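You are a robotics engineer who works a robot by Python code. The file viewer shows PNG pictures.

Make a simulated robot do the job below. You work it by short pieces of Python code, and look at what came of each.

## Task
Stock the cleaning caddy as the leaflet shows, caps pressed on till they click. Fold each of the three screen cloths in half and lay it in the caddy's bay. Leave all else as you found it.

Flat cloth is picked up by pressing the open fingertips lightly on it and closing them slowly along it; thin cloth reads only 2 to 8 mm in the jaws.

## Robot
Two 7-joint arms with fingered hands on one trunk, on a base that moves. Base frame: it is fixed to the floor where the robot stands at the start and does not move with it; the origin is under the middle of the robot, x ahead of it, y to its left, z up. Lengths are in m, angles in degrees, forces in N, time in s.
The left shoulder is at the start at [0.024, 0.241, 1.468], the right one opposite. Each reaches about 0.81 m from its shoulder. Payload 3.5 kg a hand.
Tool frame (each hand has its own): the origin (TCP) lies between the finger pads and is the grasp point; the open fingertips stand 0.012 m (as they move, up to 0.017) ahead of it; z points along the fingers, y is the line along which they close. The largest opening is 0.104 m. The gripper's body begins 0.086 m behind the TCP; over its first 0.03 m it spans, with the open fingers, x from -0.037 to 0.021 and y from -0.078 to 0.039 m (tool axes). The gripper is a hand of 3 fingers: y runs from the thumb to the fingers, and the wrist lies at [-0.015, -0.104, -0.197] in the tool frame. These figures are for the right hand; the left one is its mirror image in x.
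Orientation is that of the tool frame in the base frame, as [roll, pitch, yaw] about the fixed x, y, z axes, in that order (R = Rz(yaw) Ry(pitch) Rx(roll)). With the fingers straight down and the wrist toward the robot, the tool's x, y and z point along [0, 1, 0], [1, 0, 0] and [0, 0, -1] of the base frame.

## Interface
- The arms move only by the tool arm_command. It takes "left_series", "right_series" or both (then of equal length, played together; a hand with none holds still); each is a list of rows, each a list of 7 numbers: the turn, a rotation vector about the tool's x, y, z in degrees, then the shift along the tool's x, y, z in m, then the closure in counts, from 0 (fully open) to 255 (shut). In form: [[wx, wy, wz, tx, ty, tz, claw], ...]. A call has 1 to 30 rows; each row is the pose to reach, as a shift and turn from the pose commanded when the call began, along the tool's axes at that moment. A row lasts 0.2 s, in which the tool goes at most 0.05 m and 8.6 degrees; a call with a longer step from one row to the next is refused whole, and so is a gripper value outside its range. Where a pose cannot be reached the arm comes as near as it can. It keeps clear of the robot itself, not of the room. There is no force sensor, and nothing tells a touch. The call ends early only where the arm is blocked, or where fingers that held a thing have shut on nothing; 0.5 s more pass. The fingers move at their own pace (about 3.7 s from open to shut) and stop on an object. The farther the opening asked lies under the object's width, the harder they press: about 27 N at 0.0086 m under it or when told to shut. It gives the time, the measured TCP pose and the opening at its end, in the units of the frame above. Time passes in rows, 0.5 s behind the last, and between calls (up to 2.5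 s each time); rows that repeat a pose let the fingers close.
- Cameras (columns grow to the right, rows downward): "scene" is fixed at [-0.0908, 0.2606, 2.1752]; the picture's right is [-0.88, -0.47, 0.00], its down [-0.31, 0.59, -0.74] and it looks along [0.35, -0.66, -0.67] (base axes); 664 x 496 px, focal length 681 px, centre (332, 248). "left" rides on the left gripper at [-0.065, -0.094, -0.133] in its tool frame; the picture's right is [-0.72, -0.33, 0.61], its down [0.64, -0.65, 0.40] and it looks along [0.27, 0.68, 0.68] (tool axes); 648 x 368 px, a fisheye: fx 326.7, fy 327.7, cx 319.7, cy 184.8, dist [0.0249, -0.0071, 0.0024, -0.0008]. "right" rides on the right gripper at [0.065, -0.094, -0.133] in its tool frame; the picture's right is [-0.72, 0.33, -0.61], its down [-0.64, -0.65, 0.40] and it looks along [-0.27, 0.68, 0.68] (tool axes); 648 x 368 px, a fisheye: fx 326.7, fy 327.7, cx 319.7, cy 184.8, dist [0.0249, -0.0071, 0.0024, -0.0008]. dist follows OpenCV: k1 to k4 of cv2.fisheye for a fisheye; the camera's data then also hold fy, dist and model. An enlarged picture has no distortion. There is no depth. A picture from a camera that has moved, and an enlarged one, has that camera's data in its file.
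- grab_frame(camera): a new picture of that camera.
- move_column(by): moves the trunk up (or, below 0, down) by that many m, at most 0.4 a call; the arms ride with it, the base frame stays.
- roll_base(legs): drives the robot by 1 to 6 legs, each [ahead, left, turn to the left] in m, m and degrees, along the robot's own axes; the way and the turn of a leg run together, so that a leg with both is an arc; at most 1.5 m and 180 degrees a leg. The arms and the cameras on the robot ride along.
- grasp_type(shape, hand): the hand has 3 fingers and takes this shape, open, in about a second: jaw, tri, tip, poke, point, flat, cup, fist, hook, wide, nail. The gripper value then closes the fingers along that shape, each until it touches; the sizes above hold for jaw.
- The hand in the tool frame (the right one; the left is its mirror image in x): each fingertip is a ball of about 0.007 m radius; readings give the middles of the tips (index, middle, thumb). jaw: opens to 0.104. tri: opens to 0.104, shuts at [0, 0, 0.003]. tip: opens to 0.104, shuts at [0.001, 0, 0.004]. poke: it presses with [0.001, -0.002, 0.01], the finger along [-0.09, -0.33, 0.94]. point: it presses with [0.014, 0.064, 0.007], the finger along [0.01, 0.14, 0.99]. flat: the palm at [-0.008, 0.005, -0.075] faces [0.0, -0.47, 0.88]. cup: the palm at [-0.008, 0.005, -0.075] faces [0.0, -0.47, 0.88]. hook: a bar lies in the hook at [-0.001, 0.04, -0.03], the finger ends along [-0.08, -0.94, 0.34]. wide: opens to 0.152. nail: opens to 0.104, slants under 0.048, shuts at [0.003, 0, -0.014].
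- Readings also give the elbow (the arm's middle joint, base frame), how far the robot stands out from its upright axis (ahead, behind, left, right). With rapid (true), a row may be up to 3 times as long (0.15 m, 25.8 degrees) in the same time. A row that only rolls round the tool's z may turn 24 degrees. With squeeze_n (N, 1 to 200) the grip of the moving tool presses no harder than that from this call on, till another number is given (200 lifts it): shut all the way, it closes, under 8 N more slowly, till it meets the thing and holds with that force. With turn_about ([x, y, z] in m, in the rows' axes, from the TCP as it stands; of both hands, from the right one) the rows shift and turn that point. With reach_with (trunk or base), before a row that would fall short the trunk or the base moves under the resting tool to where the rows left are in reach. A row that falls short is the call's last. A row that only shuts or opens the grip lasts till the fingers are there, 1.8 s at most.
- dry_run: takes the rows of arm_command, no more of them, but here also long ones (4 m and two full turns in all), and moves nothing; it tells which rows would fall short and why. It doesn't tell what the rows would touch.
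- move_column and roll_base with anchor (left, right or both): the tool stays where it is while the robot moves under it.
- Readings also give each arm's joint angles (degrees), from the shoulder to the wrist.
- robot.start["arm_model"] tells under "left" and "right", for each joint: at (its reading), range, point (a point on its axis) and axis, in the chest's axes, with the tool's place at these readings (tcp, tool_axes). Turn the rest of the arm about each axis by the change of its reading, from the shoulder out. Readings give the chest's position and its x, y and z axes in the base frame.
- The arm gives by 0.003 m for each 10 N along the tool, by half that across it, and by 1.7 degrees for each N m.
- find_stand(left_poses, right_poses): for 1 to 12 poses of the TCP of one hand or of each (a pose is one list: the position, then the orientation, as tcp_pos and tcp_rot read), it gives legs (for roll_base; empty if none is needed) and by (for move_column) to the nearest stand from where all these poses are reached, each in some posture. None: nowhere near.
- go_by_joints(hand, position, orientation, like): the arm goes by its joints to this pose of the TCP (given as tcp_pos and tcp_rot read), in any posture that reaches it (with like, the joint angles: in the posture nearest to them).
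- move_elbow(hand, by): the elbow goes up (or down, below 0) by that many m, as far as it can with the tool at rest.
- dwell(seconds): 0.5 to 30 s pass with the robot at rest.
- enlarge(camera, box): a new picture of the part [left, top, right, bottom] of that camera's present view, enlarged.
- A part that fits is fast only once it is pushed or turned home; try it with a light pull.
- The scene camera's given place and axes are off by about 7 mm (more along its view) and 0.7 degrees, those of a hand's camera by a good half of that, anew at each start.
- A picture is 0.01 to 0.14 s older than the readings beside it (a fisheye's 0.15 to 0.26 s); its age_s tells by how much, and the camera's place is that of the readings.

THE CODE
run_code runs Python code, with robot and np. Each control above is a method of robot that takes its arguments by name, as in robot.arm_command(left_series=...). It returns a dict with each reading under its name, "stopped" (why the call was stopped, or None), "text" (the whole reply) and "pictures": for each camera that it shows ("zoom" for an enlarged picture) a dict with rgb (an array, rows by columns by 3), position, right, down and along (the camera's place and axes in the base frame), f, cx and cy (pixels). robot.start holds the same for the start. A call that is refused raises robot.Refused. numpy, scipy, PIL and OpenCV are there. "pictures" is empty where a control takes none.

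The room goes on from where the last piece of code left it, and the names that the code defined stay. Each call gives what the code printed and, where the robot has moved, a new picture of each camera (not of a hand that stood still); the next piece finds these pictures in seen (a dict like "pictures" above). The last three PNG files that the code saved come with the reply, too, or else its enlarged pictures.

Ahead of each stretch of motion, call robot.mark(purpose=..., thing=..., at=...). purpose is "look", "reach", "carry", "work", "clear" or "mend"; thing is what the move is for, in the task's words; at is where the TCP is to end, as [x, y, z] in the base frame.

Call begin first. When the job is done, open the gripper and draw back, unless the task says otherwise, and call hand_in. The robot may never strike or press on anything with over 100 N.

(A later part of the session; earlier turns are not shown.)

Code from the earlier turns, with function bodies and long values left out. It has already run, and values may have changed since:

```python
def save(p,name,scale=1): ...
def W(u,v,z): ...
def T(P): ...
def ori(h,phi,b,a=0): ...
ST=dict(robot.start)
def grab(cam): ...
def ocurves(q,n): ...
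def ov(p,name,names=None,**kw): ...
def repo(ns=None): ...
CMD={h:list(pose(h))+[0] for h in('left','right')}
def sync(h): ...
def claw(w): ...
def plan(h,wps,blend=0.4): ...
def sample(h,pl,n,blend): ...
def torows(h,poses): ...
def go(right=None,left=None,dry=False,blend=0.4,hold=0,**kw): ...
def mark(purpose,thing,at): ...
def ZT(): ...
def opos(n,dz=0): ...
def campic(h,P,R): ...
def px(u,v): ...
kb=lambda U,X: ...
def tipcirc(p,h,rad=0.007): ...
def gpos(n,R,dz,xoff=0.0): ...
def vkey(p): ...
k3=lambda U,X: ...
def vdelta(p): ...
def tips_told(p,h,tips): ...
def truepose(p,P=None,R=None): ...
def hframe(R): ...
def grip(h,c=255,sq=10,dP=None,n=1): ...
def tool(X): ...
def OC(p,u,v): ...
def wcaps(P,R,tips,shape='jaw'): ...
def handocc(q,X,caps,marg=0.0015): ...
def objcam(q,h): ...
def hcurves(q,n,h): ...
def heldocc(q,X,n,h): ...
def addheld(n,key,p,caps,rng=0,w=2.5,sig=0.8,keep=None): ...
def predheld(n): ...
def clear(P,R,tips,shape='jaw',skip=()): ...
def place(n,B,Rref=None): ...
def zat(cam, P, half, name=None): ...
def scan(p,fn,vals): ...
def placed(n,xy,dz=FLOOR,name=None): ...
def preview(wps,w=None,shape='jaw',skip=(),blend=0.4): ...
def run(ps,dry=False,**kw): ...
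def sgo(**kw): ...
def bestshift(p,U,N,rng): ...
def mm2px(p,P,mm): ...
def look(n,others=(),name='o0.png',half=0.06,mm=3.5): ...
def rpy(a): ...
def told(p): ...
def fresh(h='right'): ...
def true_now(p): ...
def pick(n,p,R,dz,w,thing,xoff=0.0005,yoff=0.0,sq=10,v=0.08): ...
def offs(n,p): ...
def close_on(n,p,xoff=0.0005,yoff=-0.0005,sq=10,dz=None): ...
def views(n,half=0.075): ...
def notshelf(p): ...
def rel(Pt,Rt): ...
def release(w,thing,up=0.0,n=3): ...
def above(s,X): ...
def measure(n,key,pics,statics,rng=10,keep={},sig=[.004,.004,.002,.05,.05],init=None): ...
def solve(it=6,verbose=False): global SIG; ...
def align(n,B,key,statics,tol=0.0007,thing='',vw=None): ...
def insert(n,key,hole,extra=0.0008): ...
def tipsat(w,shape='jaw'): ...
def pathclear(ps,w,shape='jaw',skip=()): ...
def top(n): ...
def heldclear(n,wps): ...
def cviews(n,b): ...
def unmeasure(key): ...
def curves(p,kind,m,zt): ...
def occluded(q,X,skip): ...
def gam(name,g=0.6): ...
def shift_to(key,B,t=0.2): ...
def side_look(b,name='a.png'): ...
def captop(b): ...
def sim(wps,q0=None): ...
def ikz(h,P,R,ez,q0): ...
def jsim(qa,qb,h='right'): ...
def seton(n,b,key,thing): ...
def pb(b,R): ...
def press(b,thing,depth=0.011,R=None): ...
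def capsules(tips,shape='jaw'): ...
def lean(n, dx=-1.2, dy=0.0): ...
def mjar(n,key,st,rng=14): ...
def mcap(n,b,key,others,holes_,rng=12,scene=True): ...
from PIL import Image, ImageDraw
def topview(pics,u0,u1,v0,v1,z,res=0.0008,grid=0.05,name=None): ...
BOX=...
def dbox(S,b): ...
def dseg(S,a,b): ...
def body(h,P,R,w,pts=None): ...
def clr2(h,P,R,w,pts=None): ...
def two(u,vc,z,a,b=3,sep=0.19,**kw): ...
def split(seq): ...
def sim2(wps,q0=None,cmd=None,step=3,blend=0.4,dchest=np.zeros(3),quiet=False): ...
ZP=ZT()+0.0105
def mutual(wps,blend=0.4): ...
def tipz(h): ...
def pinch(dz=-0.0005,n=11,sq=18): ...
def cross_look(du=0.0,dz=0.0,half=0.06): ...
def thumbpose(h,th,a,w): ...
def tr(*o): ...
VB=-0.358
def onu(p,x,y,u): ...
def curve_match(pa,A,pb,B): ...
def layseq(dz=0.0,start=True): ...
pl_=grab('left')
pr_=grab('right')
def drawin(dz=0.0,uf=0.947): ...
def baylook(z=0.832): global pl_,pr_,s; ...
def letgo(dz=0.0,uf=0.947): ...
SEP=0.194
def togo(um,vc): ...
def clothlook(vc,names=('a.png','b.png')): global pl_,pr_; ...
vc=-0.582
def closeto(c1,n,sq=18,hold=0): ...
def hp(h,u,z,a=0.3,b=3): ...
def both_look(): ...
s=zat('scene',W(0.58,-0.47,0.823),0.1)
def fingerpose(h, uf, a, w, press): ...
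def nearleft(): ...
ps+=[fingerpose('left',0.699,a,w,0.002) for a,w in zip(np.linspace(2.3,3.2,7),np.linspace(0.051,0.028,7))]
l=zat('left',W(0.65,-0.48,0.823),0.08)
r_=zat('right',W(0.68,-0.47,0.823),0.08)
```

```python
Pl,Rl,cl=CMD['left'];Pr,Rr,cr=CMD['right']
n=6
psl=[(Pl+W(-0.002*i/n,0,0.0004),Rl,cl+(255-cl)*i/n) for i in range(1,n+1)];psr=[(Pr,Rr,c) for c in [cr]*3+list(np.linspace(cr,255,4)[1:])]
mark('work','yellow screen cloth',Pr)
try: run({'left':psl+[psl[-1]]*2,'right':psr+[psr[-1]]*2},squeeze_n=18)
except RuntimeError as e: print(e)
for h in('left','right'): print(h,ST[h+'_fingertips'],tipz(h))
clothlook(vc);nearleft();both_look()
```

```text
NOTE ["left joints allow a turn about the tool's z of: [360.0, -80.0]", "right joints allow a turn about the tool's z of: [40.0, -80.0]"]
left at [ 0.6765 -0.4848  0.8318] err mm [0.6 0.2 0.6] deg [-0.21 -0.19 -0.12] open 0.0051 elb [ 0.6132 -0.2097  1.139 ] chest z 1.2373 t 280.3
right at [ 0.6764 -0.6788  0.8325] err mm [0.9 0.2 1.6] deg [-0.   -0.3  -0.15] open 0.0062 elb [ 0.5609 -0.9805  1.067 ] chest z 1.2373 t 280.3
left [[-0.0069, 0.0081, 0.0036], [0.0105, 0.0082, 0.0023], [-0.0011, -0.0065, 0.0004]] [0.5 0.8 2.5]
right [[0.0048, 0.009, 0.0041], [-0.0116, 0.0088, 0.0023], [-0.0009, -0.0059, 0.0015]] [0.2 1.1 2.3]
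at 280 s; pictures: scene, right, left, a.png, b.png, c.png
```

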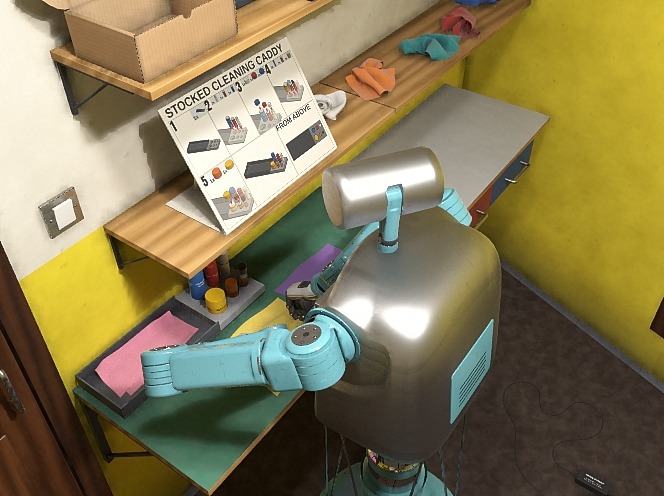

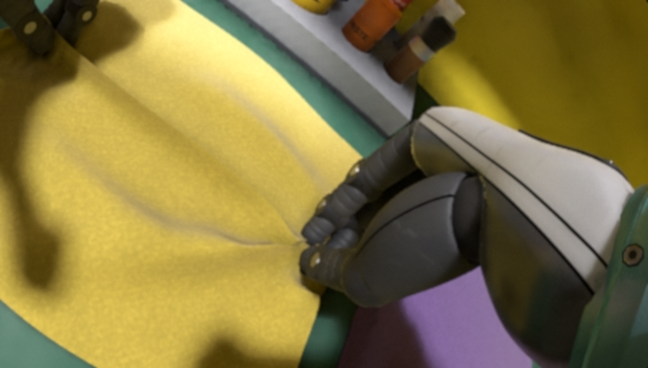

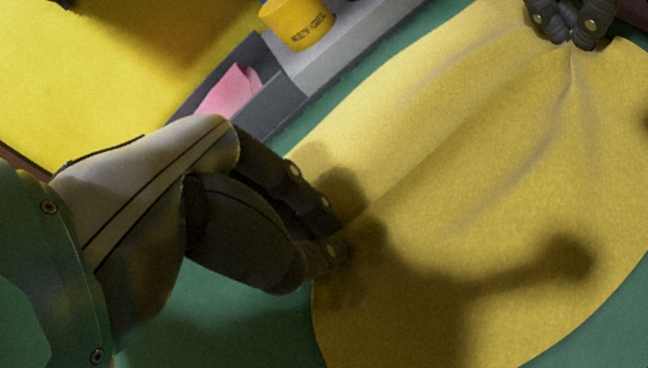

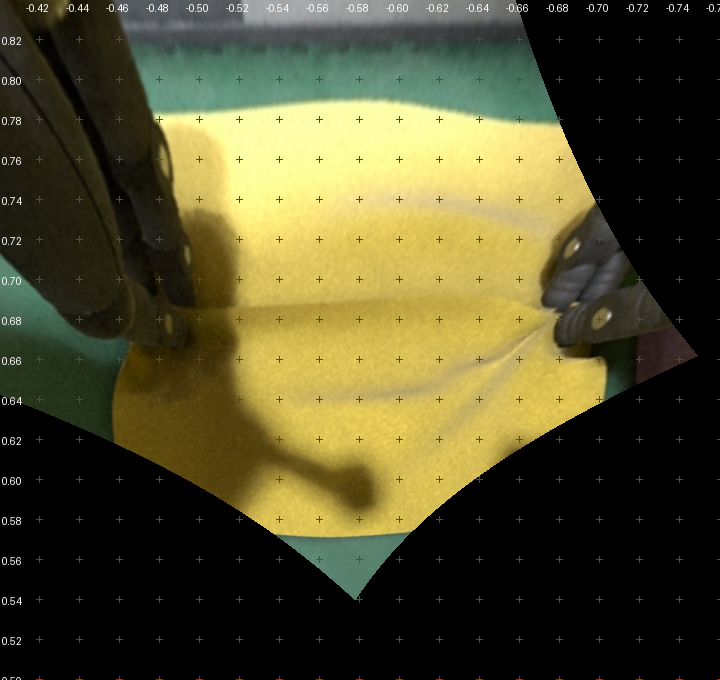

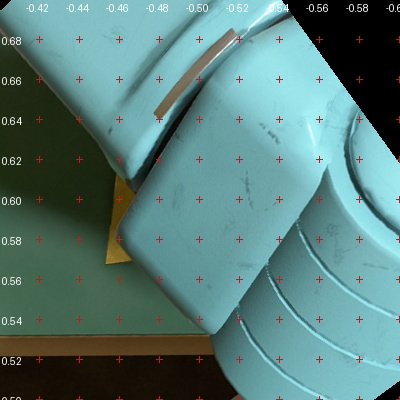

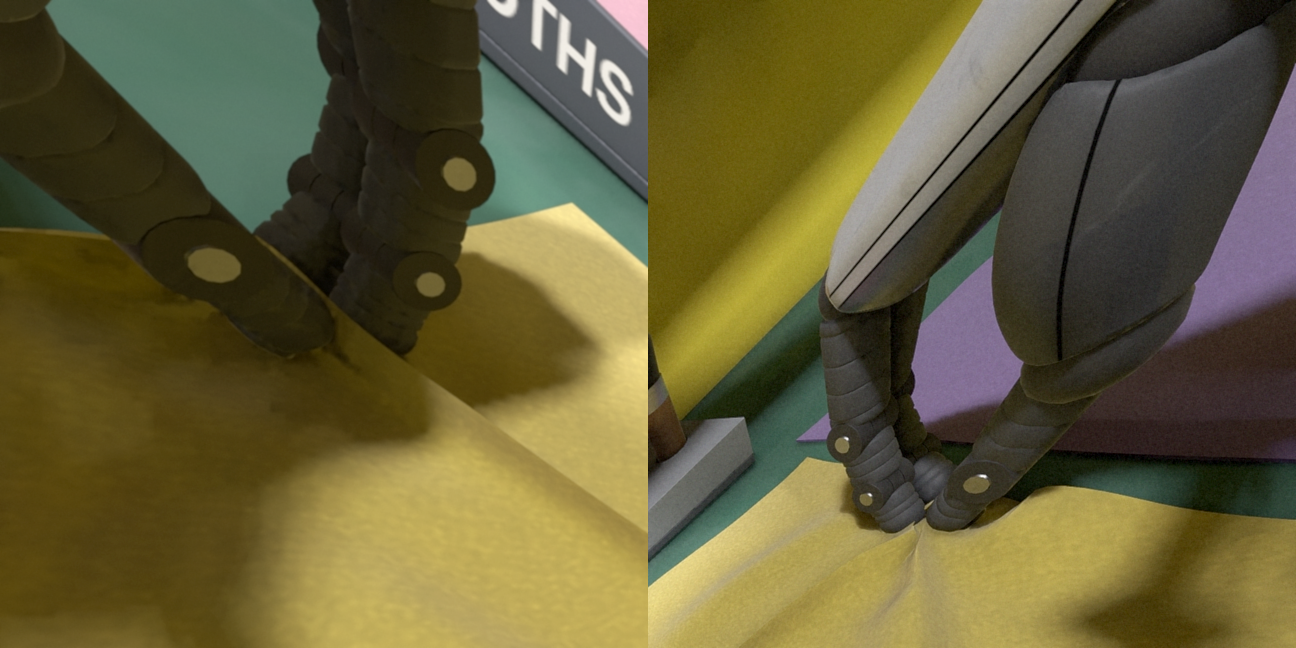

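```python
SEP=0.193
def liftseq(u0,vc):
    k=dict(sep=SEP,c=255);d=VB-vc
    return [two(u0,vc,ZP+0.025,1,t=0.6,**k),two(u0+0.003,vc,0.92,3,t=0.8,**k),two(0.692,vc+0.12*d,0.968,10,t=0.6,**k),two(0.735,vc+0.8*d,0.972,20,t=max(0.5,0.68*abs(d)/0.16),**k),two(0.778,VB,0.965,26,t=max(0.6,0.2*abs(d)/0.12),**k)]
wps=split(liftseq(0.676,vc));sim2(wps,quiet=True);mutual(wps)
mark('work','yellow screen cloth',wps['right'][-1]['P'])
sgo(**wps)
for h in('left','right'): print(h,ST[h+'_fingertips'])
def hanglook():
    global s,pl_,pr_
    s=zat('scene',W(0.80,-0.35,0.88),0.17);save(s,'c.png',1.5);gam('c.png',0.8)
    pl_=grab('left');pr_=grab('right');save(pl_,'a.png',1.7);save(pr_,'b.png',1.7);gam('a.png',0.7);gam('b.png',0.7)
hanglook()
```

```text
l [ 0.7   -0.431  0.968] [ 34.  40. -52. 144.   7. -98.  64.] 0.33 elb [ 0.486 -0.162  1.027] ws 0.235
l [ 0.709 -0.4    0.97 ] [ 12.  26. -24. 144.   3. -92.  36.] 0.57 elb [ 0.41  -0.22   0.963] ws 0.235
l [ 0.718 -0.368  0.97 ] [  6.  26. -14. 144.   7. -86.  30.] 0.36 elb [ 0.385 -0.214  0.961] ws 0.235
left 20 rows, max step 63.1 {'table': 0}
right 20 rows, max step 6.5 {'table': -1}
between the arms mm [38, 38, 37, 37, 37, 37, 37, 37, 37, 37, 37, 37, 37, 37, 37, 37, 37, 37, 37, 37]
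20 rows: left hand would fall short: row 12, 13, 14, 15 (row 12: joint 4 at its end (1 is at the shoulder); short by 0.009 m and 1.0 degrees; another posture of the arm reaches the last pose; with reach_with the robot looks for a place from which the rows are in reach)
left fingertips at the last pose, as now bent (base frame): [[0.742, -0.375, 0.965], [0.745, -0.358, 0.964], [0.729, -0.368, 0.961]]
right fingertips at the last pose, as now bent (base frame): [[0.718, -0.555, 0.965], [0.715, -0.571, 0.966], [0.703, -0.559, 0.96]]
Traceback (most recent call last):
  File "code150", line 7, in <module>
    sgo(**wps)
    ~~~^^^^^^^
  File "code36", line 25, in sgo
    if not go(dry=True,**k2)['ok']: raise RuntimeError('not in reach')
                                    ^^^^^^^^^^^^^^^^^^^^^^^^^^^^^^^^^^
RuntimeError: not in reach
at 280 s; pictures: scene
```

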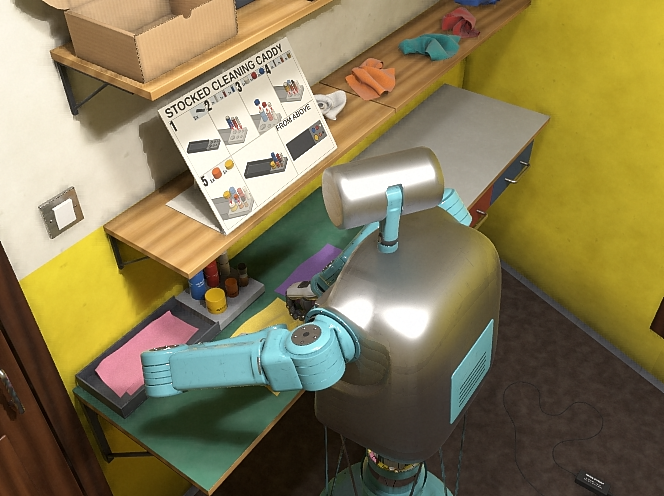

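```python
def liftseq(u0,vc):
    k=dict(sep=SEP,c=255);d=VB-vc
    return [two(u0,vc,ZP+0.025,1,t=0.6,**k),two(u0+0.004,vc,0.915,3,t=0.8,**k),two(0.705,vc+0.012,0.962,8,t=0.6,**k),two(0.755,vc+0.35*d,0.968,15,t=max(0.6,0.35*abs(d)/0.15),**k),two(0.778,VB,0.965,25,t=max(0.6,0.65*abs(d)/0.14),**k)]
wps=split(liftseq(0.676,vc));sim2(wps);mutual(wps)
mark('work','yellow screen cloth',wps['right'][-1]['P'])
sgo(**wps)
for h in('left','right'): print(h,ST[h+'_fingertips'])
def hanglook():
    global s,pl_,pr_
    s=zat('scene',W(0.80,-0.35,0.88),0.17);save(s,'c.png',1.5);gam('c.png',0.8)
    pl_=grab('left');pr_=grab('right');save(pl_,'a.png',1.7);save(pr_,'b.png',1.7);gam('a.png',0.7);gam('b.png',0.7)
hanglook()
```

```text
l [ 0.676 -0.485  0.834] [  79.   29. -122.  126.   13.  -82.  118.] 0.0 elb [ 0.614 -0.21   1.14 ] ws 0.317
l [ 0.676 -0.485  0.857] [  82.   30. -119.  129.   19.  -83.  116.] 0.0 elb [ 0.617 -0.206  1.156] ws 0.304
l [ 0.679 -0.485  0.897] [  87.   31. -116.  134.   23.  -86.  115.] 0.0 elb [ 0.62  -0.201  1.179] ws 0.282
l [ 0.694 -0.479  0.94 ] [  92.   34. -114.  137.   27.  -88.  113.] 0.0 elb [ 0.619 -0.19   1.205] ws 0.265
l [ 0.73  -0.44   0.965] [  96.   43. -115.  138.   22.  -82.  109.] 0.0 elb [ 0.592 -0.149  1.224] ws 0.262
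l [ 0.761 -0.369  0.967] [  97.   59. -120.  136.   11.  -69.  103.] 0.0 elb [ 0.532 -0.093  1.226] ws 0.269
l [ 0.774 -0.288  0.966] [  97.   75. -123.  133.   -1.  -52.  100.] 0.0 elb [ 0.456 -0.054  1.222] ws 0.287
l [ 0.778 -0.261  0.965] [  97.   79. -123.  130.   -5.  -46.  100.] 0.0 elb [ 0.434 -0.048  1.221] ws 0.298
left 21 rows, max step 5.8 {'table': 0}
r [ 0.676 -0.679  0.833] [ 55.  38. -95. 126.   9. -86.  96.] 0.0 elb [ 0.56  -0.981  1.068] ws 0.313
r [ 0.676 -0.679  0.857] [ 57.  38. -94. 130.  11. -89.  96.] 0.0 elb [ 0.566 -0.983  1.075] ws 0.298
r [ 0.679 -0.678  0.897] [ 61.  39. -91. 135.  15. -94.  95.] 0.0 elb [ 0.575 -0.984  1.089] ws 0.275
r [ 0.694 -0.672  0.94 ] [ 65.  37. -87. 138.  18. -99.  94.] 0.0 elb [ 0.59  -0.976  1.104] ws 0.264
r [ 0.73  -0.633  0.965] [  69.   28.  -87.  131.   16. -101.   93.] 0.0 elb [ 0.616 -0.936  1.109] ws 0.293
r [ 0.761 -0.562  0.967] [  70.   14.  -89.  117.   10. -101.   94.] 0.0 elb [ 0.635 -0.865  1.105] ws 0.352
r [ 0.774 -0.481  0.966] [  70.   -1.  -92.  101.    4. -100.   95.] 0.0 elb [ 0.635 -0.784  1.103] ws 0.414
r [ 0.778 -0.454  0.965] [ 70.  -6. -93.  94.   2. -98.  96.] 0.0 elb [ 0.631 -0.758  1.104] ws 0.437
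right 21 rows, max step 5.9 {'table': -1}
between the arms mm [38, 38, 38, 37, 37, 37, 37, 37, 37, 37, 37, 37, 37, 37, 37, 37, 37, 37, 37, 37, 37]
NOTE ["left joints allow a turn about the tool's z of: [40.0, -110.0]", "right joints allow a turn about the tool's z of: [40.0, -90.0]"]
right at [ 0.7782 -0.4542  0.9644] err mm [ 0.2  0.3 -0.6] deg [-0.12 -0.07 -0.17] open 0.0054 elb [ 0.6306 -0.7576  1.103 ] chest z 1.237 t 285.0
left at [ 0.7781 -0.2605  0.9642] err mm [ 0.1  1.  -0.8] deg [-0.08  0.23 -0.04] open 0.0032 elb [ 0.4338 -0.0471  1.222 ] chest z 1.237 t 285.0
left [[-0.0066, 0.0066, 0.0036], [0.01, 0.0072, 0.0028], [-0.0013, -0.0058, 0.0018]]
right [[0.0069, 0.0088, 0.0038], [-0.0103, 0.0077, 0.0018], [-0.0007, -0.0034, 0.0012]]
at 286 s; pictures: scene, right, left, c.png, a.png, b.png
```

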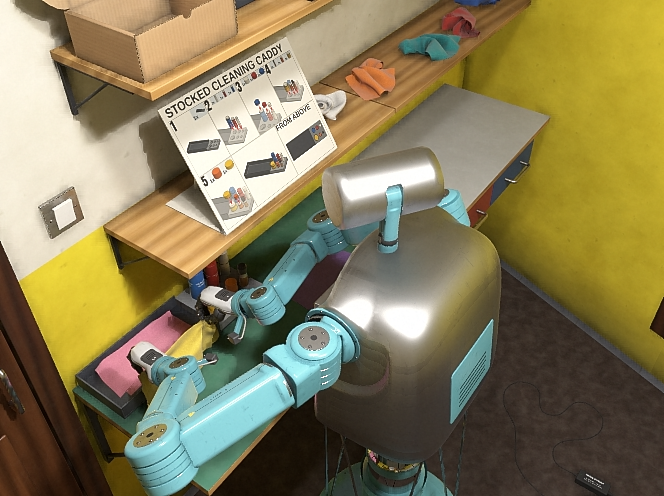

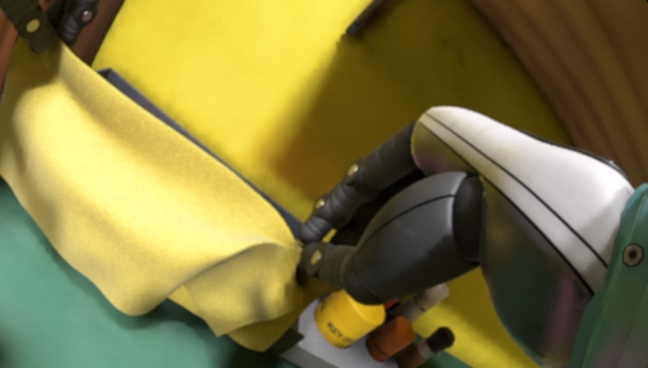

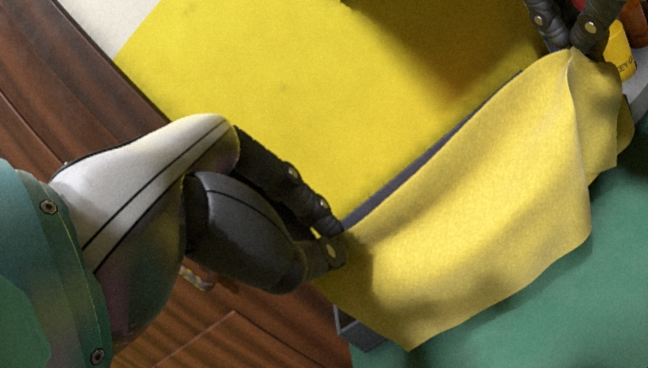

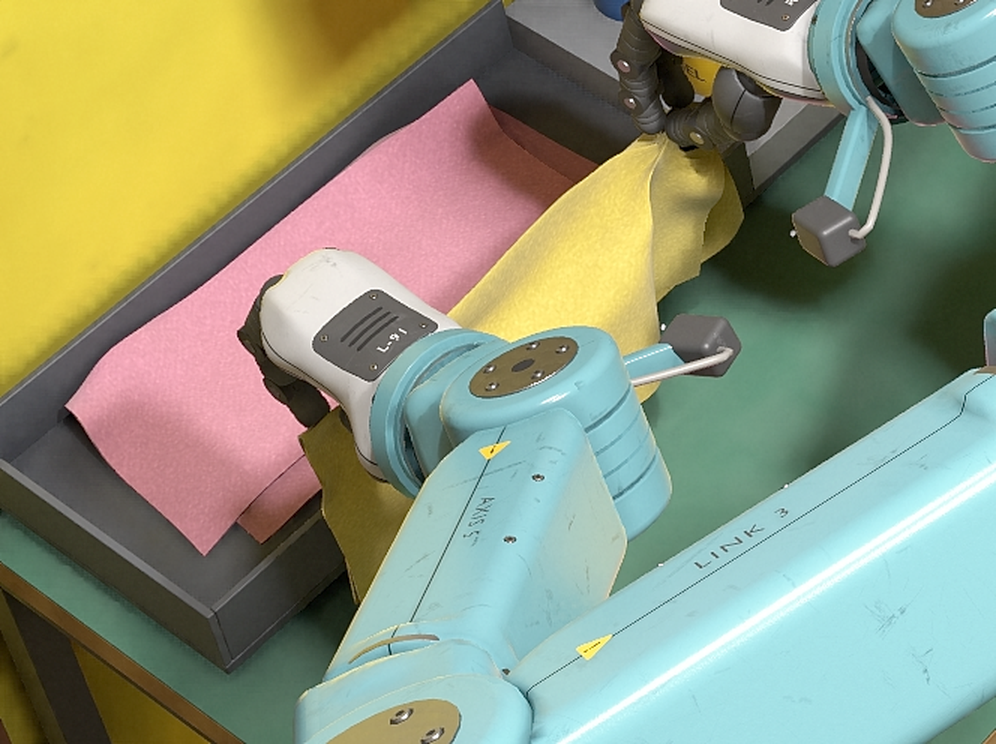

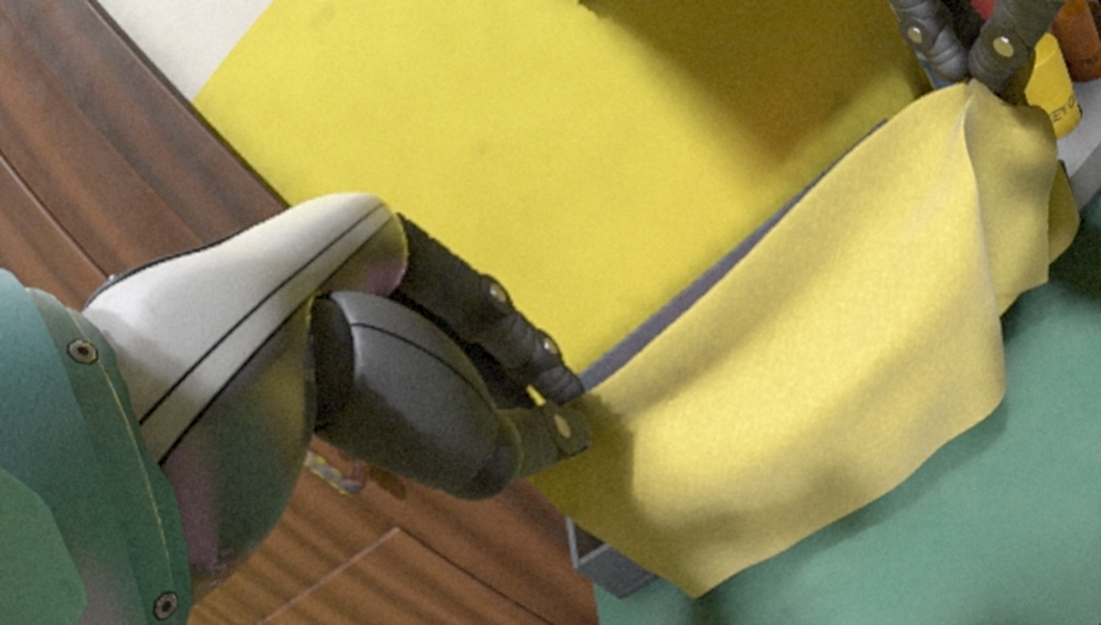

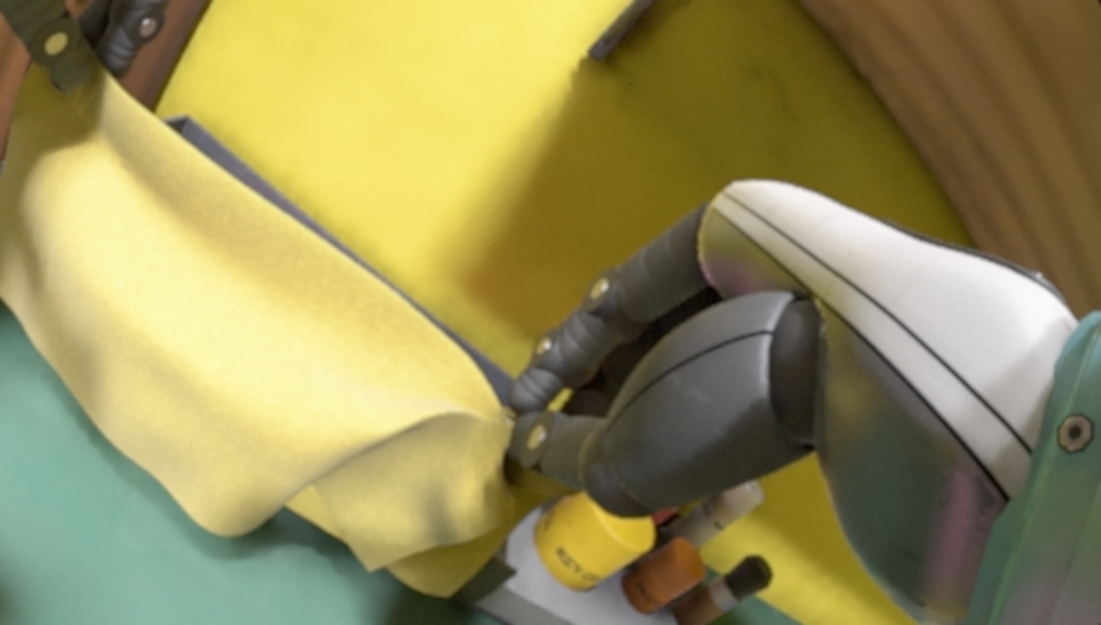

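```python
print('near right');tr((pl_,1046/1.7,281/1.7),(pr_,372/1.7,572/1.7),(s,698/1.5,274/1.5))
print('far right?');tr((pr_,447/1.7,598/1.7),(s,742/1.5,222/1.5));tr((pr_,447/1.7,598/1.7),(pl_,1076/1.7,240/1.7))
print('near left');tr((pl_,695/1.7,598/1.7),(s,358/1.5,603/1.5))
print('pleat');tr((pl_,1000/1.7,405/1.7),(pr_,228/1.7,536/1.7))
a=zat('left',W(0.78,-0.45,0.91),0.075);save(a,'a.png',1.4);gam('a.png',0.8)
b=zat('right',W(0.78,-0.45,0.91),0.06);save(b,'b.png',1.4);gam('b.png',0.8)
c=zat('scene',W(0.78,-0.44,0.91),0.075);save(c,'c.png',1.5);gam('c.png',0.8)
```

```text
near right
[ 0.7858 -0.4571  0.8502] [0.0005, 0.0017, 0.0013]
far right?
[ 0.8028 -0.5009  0.8364] [0.0008, 0.0008]
[ 0.8079 -0.5052  0.8288] [0.0011, 0.0011]
near left
[ 0.78   -0.2424  0.8437] [0.0024, 0.0024]
pleat
[ 0.7619 -0.3979  0.8443] [0.0007, 0.0007]
at 286 s; pictures: a.png, b.png, c.png
```

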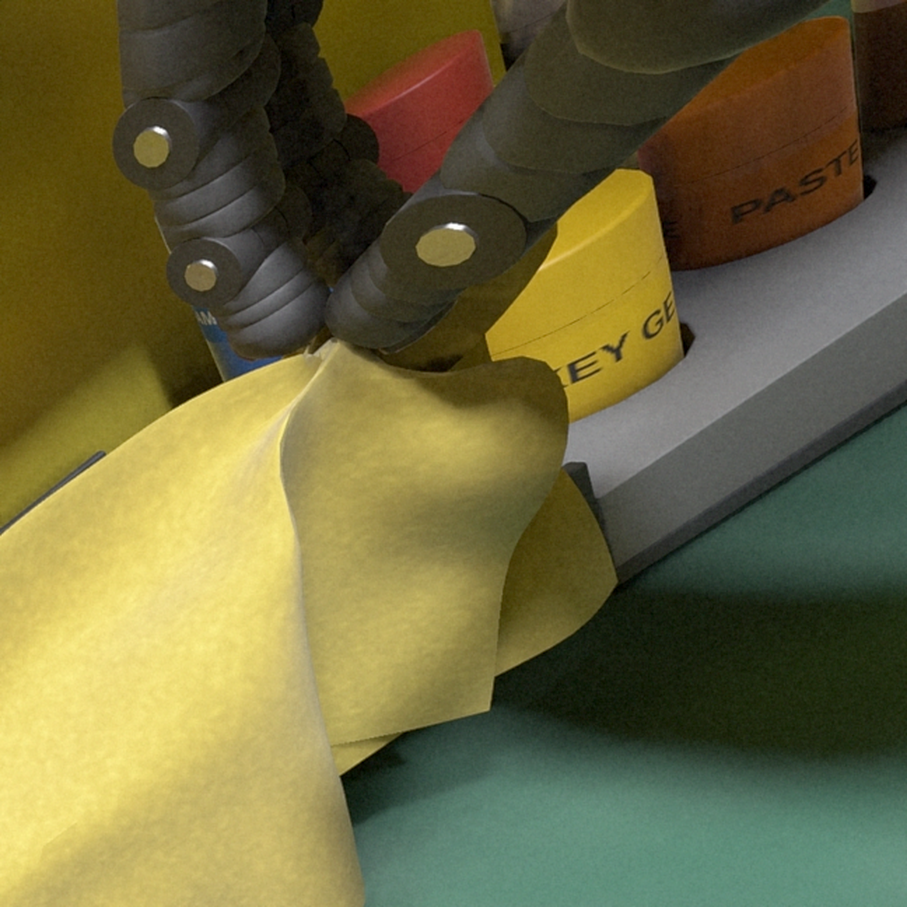

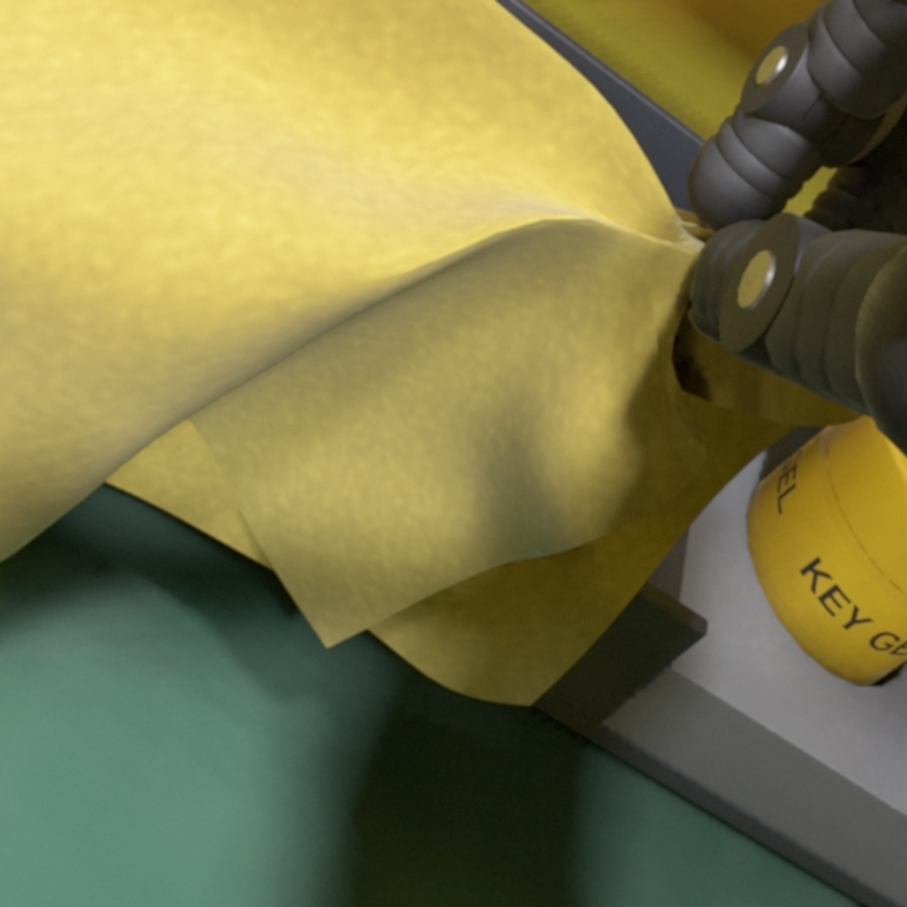

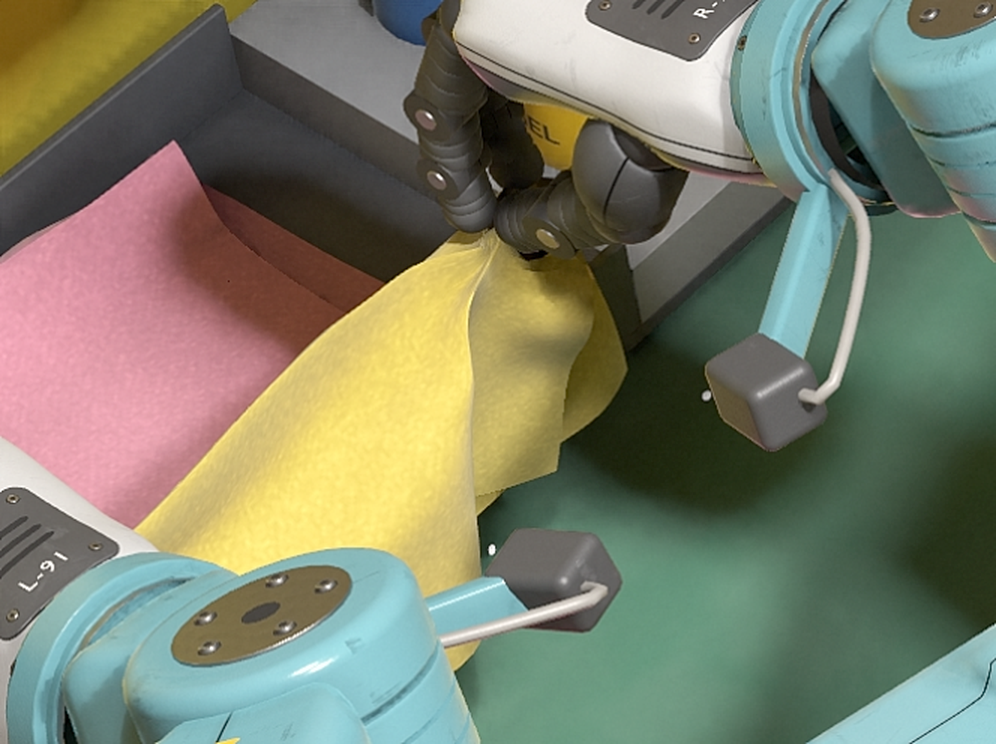

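```python
VB=-0.352
wps=split(drawin(0.002,0.94));sim2(wps,quiet=True)
mark('carry','yellow screen cloth',wps['right'][-1]['P'])
sgo(**wps)
baylook(0.836)
```

```text
left 13 rows, max step 5.6 {'back': 19, 'lend': 36, 'wall': 26, 'table': 22}
right 13 rows, max step 5.9 {'back': 19, 'wall': 26, 'table': 22}
NOTE ["left joints allow a turn about the tool's z of: [10.0, -150.0]", "right joints allow a turn about the tool's z of: [10.0, -70.0]"]
right at [ 0.9403 -0.4491  0.8582] err mm [ 0.3 -0.6 -0.8] deg [ 0.06  0.27 -0.09] open 0.0054 elb [ 0.6009 -0.7042  1.0849] chest z 1.237 t 289.8
left at [ 0.9399 -0.2555  0.858 ] err mm [-0.1  0.  -1. ] deg [0.04 0.26 0.09] open 0.0032 elb [ 0.5486 -0.1239  1.145 ] chest z 1.237 t 289.8
at 290 s; pictures: scene, right, left, c.png, a.png, b.png
```

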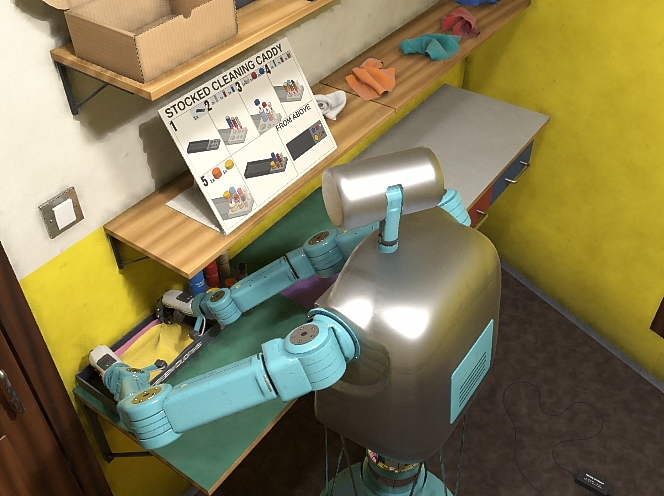

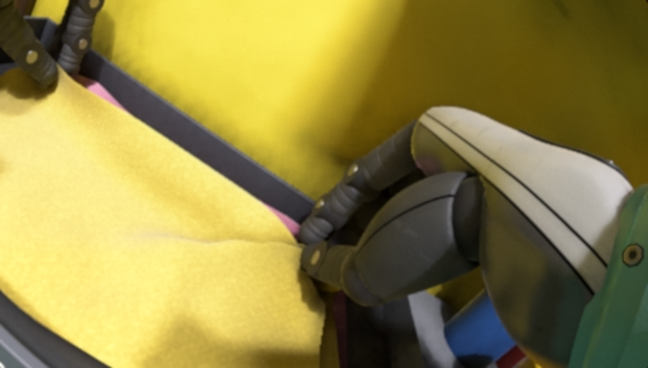

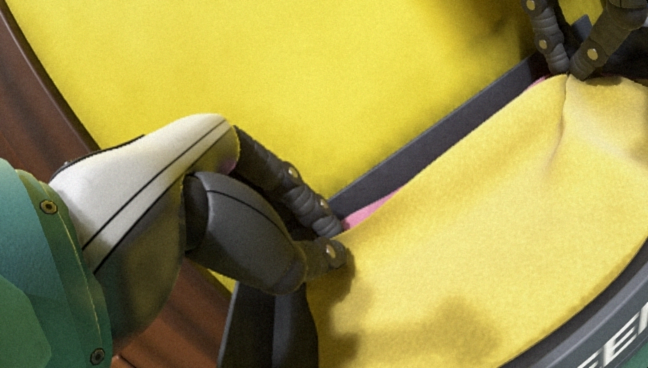

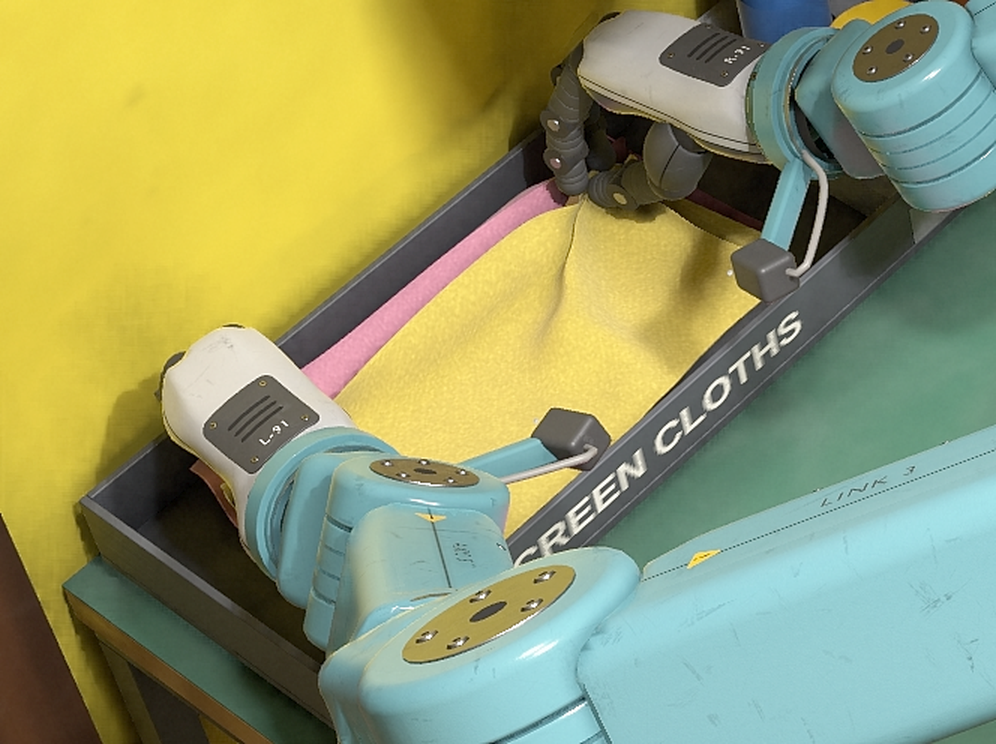

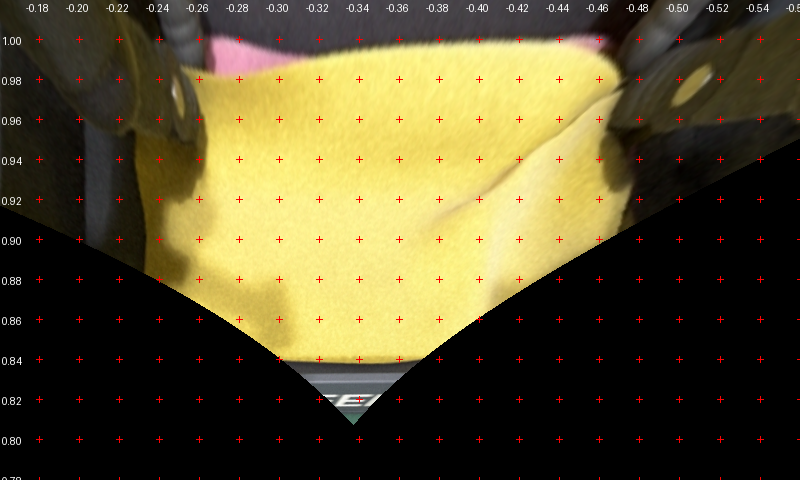

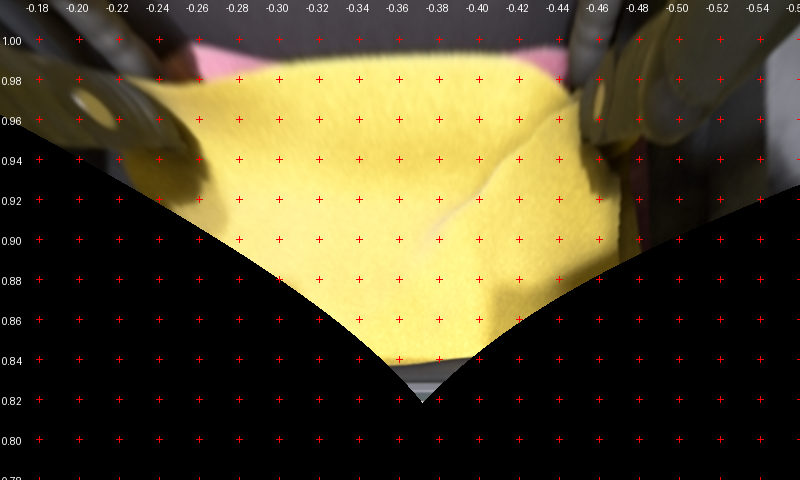

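```python
wps=split(letgo(0.002,0.94));sim2(wps,quiet=True)
mark('clear','yellow screen cloth',wps['right'][-1]['P'])
sgo(**wps,blend=0.2)
baylook(0.836)
```

```text
left 11 rows, max step 7.2 {'back': 13, 'lend': 36, 'wall': 22, 'table': 22}
right 11 rows, max step 6.8 {'back': 13, 'wall': 22, 'table': 22}
NOTE ["left joints allow a turn about the tool's z of: [320.0, -150.0]", "right joints allow a turn about the tool's z of: [40.0, -80.0]"]
right at [ 0.8909 -0.4493  0.9245] err mm [ 0.9 -0.8 -0.5] deg [-0.18  0.19 -0.05] open 0.0394 elb [ 0.6299 -0.7597  1.101 ] chest z 1.2369 t 292.3
left at [ 0.8903 -0.255   0.9244] err mm [ 0.3  0.5 -0.6] deg [-0.02  0.21 -0.05] open 0.0402 elb [ 0.5255 -0.0887  1.224 ] chest z 1.2369 t 292.3
at 292 s; pictures: scene, right, left, c.png, a.png, b.png
```

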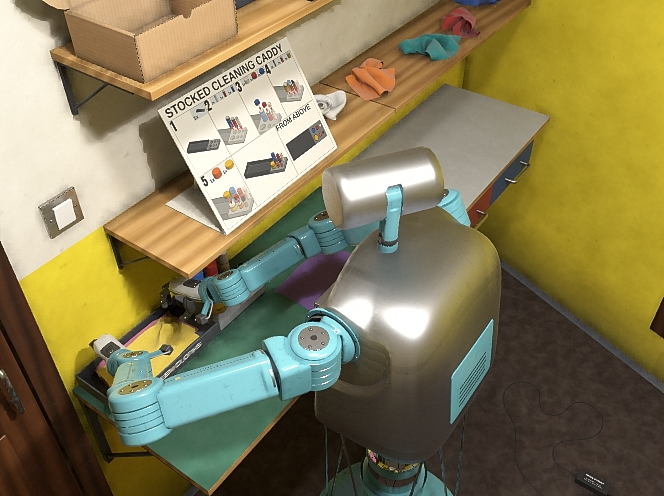

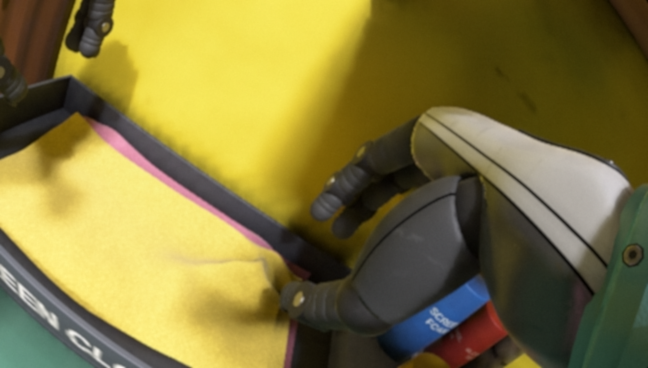

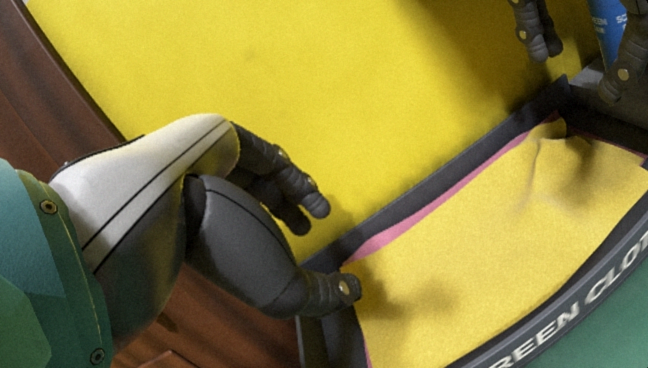

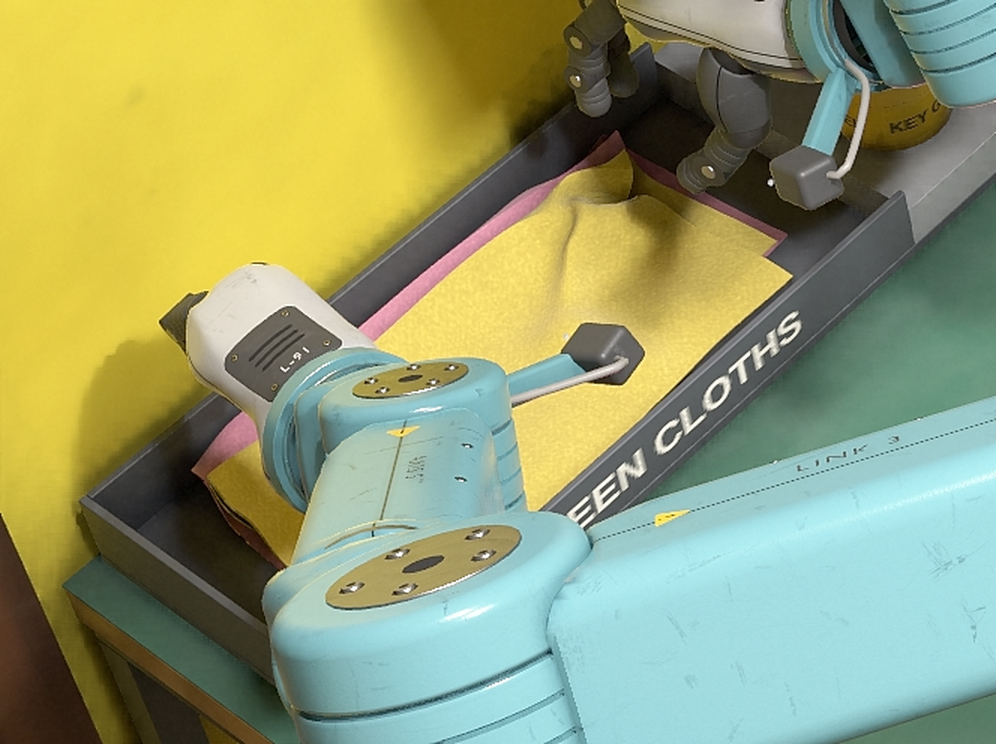

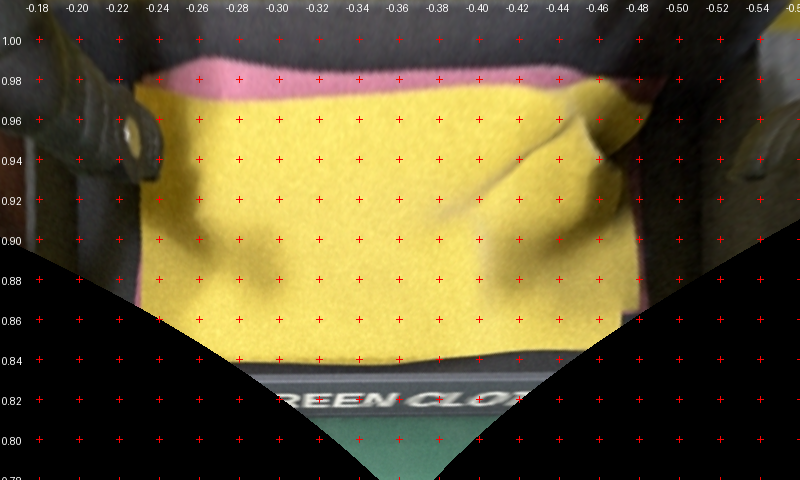

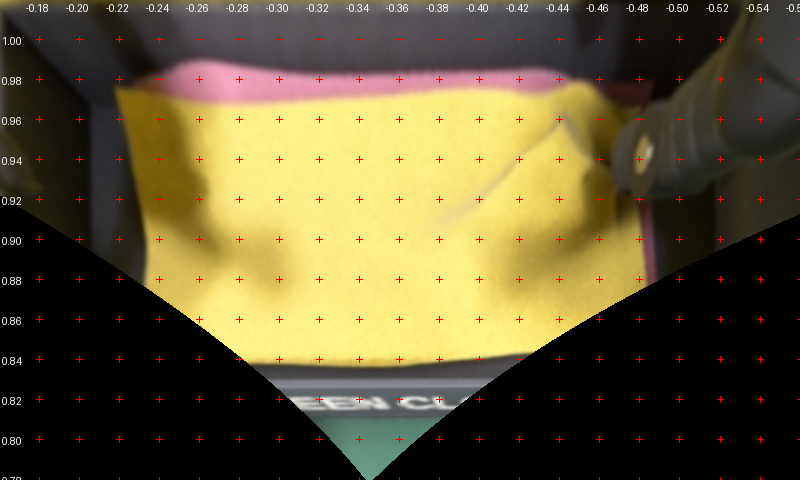

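```python
BOX['leaflet']=([0.725,-1.05,1.199],[0.99,-0.50,1.5])
SEP=0.194;vc=-0.846;um=0.675
k=dict(sep=SEP,c=claw(0.058))
seqA=[two(0.79,VB-0.025,0.915,14,b=7,t=0.55,**k),two(0.70,-0.53,0.875,4,b=4,t=0.9,**k),two(0.68,-0.72,0.862,1.5,t=0.95,**k),two(um,vc,ZP+0.02,1.5,t=0.8,**k)]
qA,cA=sim2(split(seqA))
k=dict(sep=SEP,c=255)
seqB=[two(um,vc,ZP,1,t=0.3,**k),two(um,vc,ZP+0.025,1,t=0.6,**k),two(um+0.002,vc,0.915,3,t=0.8,**k),two(0.685,vc+0.015,0.96,8,t=0.6,**k),two(0.705,-0.64,0.962,9,t=1.2,**k),two(0.755,-0.49,0.965,15,t=1.0,**k),two(0.778,VB,0.965,25,t=1.0,**k)]
qB,cB=sim2(split(seqB),qA,cA)
```

```text
l [ 0.88  -0.258  0.924] [  99.   61. -128.  100.   -5.  -26.  117.] 0.0 elb [ 0.522 -0.086  1.227] ws 0.415
l [ 0.792 -0.289  0.913] [ 106.   65. -137.  120.    4.  -40.  109.] 0.0 elb [ 0.5   -0.073  1.239] ws 0.34
l [ 0.732 -0.378  0.889] [  99.   51. -134.  130.   10.  -62.  115.] 0.0 elb [ 0.563 -0.118  1.226] ws 0.296
l [ 0.695 -0.481  0.872] [  91.   29. -125.  129.   20.  -79.  122.] 0.0 elb [ 0.629 -0.212  1.193] ws 0.303
l [ 0.683 -0.594  0.864] [  85.    8. -117.  115.   30.  -86.  123.] 0.0 elb [ 0.652 -0.322  1.164] ws 0.36
l [ 0.677 -0.689  0.857] [  80.   -9. -114.   97.   35.  -86.  120.] 0.0 elb [ 0.639 -0.41   1.145] ws 0.428
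l [ 0.675 -0.749  0.852] [  77.  -20. -112.   82.   36.  -84.  116.] 0.0 elb [ 0.617 -0.464  1.137] ws 0.475
left 19 rows, max step 7.6 {'front': 33, 'shelf': 23, 'table': 18}
r [ 0.88  -0.451  0.924] [ 69.  -5. -88.  72.   4. -70.  93.] 0.0 elb [ 0.63  -0.764  1.099] ws 0.504
r [ 0.792 -0.482  0.913] [ 65.   2. -89.  94.   8. -87.  94.] 0.0 elb [ 0.626 -0.801  1.081] ws 0.439
r [ 0.732 -0.572  0.889] [ 61.  18. -90. 115.  11. -93.  95.] 0.0 elb [ 0.61  -0.885  1.068] ws 0.362
r [ 0.695 -0.675  0.872] [ 59.  38. -92. 130.  11. -89.  95.] 0.0 elb [ 0.571 -0.982  1.081] ws 0.3
r [ 0.683 -0.788  0.864] [ 58.  62. -94. 136.  11. -71.  91.] 0.0 elb [ 0.5   -1.073  1.132] ws 0.273
r [ 0.677 -0.883  0.857] [ 58.  80. -95. 132.  11. -51.  87.] 0.0 elb [ 0.431 -1.113  1.184] ws 0.287
r [ 0.675 -0.943  0.852] [ 57.  88. -95. 127.  13. -37.  83.] 0.0 elb [ 0.398 -1.122  1.209] ws 0.312
right 19 rows, max step 8.1 {'front': 34, 'table': 18}
l [ 0.675 -0.749  0.848] [  77.  -20. -113.   82.   36.  -84.  116.] 0.0 elb [ 0.616 -0.464  1.135] ws 0.477
l [ 0.675 -0.749  0.844] [  76.  -20. -113.   81.   36.  -83.  116.] 0.0 elb [ 0.615 -0.464  1.133] ws 0.479
l [ 0.676 -0.749  0.877] [  80.  -19. -110.   85.   38.  -87.  115.] 0.0 elb [ 0.622 -0.461  1.15 ] ws 0.466
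l [ 0.678 -0.747  0.92 ] [  85.  -18. -106.   90.   40.  -92.  115.] 0.0 elb [ 0.63  -0.458  1.173] ws 0.449
l [ 0.686 -0.721  0.958] [  89.  -14. -104.  100.   40.  -97.  117.] 0.0 elb [ 0.643 -0.436  1.195] ws 0.418
l [ 0.696 -0.631  0.961] [  92.    2. -106.  118.   37.  -97.  120.] 0.0 elb [ 0.659 -0.351  1.206] ws 0.349
l [ 0.708 -0.538  0.962] [  95.   20. -111.  131.   31.  -92.  118.] 0.0 elb [ 0.648 -0.256  1.221] ws 0.292
l [ 0.736 -0.449  0.964] [  99.   40. -119.  137.   21.  -82.  113.] 0.0 elb [ 0.604 -0.164  1.235] ws 0.268
l [ 0.76  -0.363  0.965] [ 102.   59. -125.  136.   10.  -67.  105.] 0.0 elb [ 0.532 -0.093  1.237] ws 0.269
l [ 0.773 -0.282  0.965] [ 103.   75. -128.  132.   -2.  -51.  101.] 0.0 elb [ 0.454 -0.053  1.229] ws 0.288
l [ 0.778 -0.255  0.965] [ 103.   80. -129.  130.   -6.  -45.  102.] 0.0 elb [ 0.431 -0.047  1.226] ws 0.3
left 30 rows, max step 6.5 {'shelf': 9, 'table': 4}
r [ 0.675 -0.943  0.848] [ 57.  88. -96. 126.  12. -37.  83.] 0.0 elb [ 0.4   -1.121  1.208] ws 0.314
r [ 0.675 -0.943  0.844] [ 57.  87. -96. 125.  12. -37.  83.] 0.0 elb [ 0.402 -1.121  1.205] ws 0.317
r [ 0.676 -0.943  0.877] [ 59.  91. -93. 130.  19. -38.  78.] 0.0 elb [ 0.387 -1.123  1.22 ] ws 0.298
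r [ 0.678 -0.941  0.92 ] [ 62.  96. -89. 135.  25. -41.  73.] 0.0 elb [ 0.369 -1.125  1.236] ws 0.274
r [ 0.686 -0.915  0.958] [ 65.  96. -86. 142.  25. -47.  76.] 0.0 elb [ 0.37  -1.124  1.237] ws 0.244
r [ 0.689 -0.888  0.96 ] [ 48.  91. -68. 144.  23. -54.  79.] 0.14 elb [ 0.394 -1.123  1.225] ws 0.235
r [ 0.692 -0.856  0.961] [  4.  71. -16. 144.  28. -68.  62.] 0.81 elb [ 0.393 -1.104  1.128] ws 0.235
r [ 0.696 -0.825  0.961] [   7.   -9.   14.  144.    6. -101.  -12.] 1.15 elb [ 0.399 -0.782  0.936] ws 0.235
r [ 0.699 -0.794  0.961] [  8. -23.  11. 144.  -7. -98. -22.] 1.12 elb [ 0.4   -0.71   0.955] ws 0.235
r [ 0.702 -0.763  0.962] [  4. -22.   1. 144. -12. -95. -16.] 0.68 elb [ 0.382 -0.71   0.954] ws 0.235
r [ 0.708 -0.732  0.962] [  1. -23.  -7. 143. -18. -91. -12.] 0.0 elb [ 0.368 -0.701  0.957] ws 0.237
r [ 0.736 -0.643  0.964] [  2. -23. -24. 132. -31. -83.   3.] 0.0 elb [ 0.371 -0.693  0.961] ws 0.291
r [ 0.76  -0.557  0.965] [  8. -23. -36. 116. -40. -78.  20.] 0.0 elb [ 0.396 -0.688  0.965] ws 0.355
r [ 0.773 -0.476  0.965] [ 17. -23. -47. 100. -47. -76.  39.] 0.0 elb [ 0.433 -0.683  0.974] ws 0.418
r [ 0.778 -0.449  0.965] [ 22. -23. -51.  93. -47. -77.  47.] 0.0 elb [ 0.454 -0.682  0.981] ws 0.441
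right 30 rows, max step 79.7 {'table': 4}
at 292 s; pictures: none, as the robot has not moved
```

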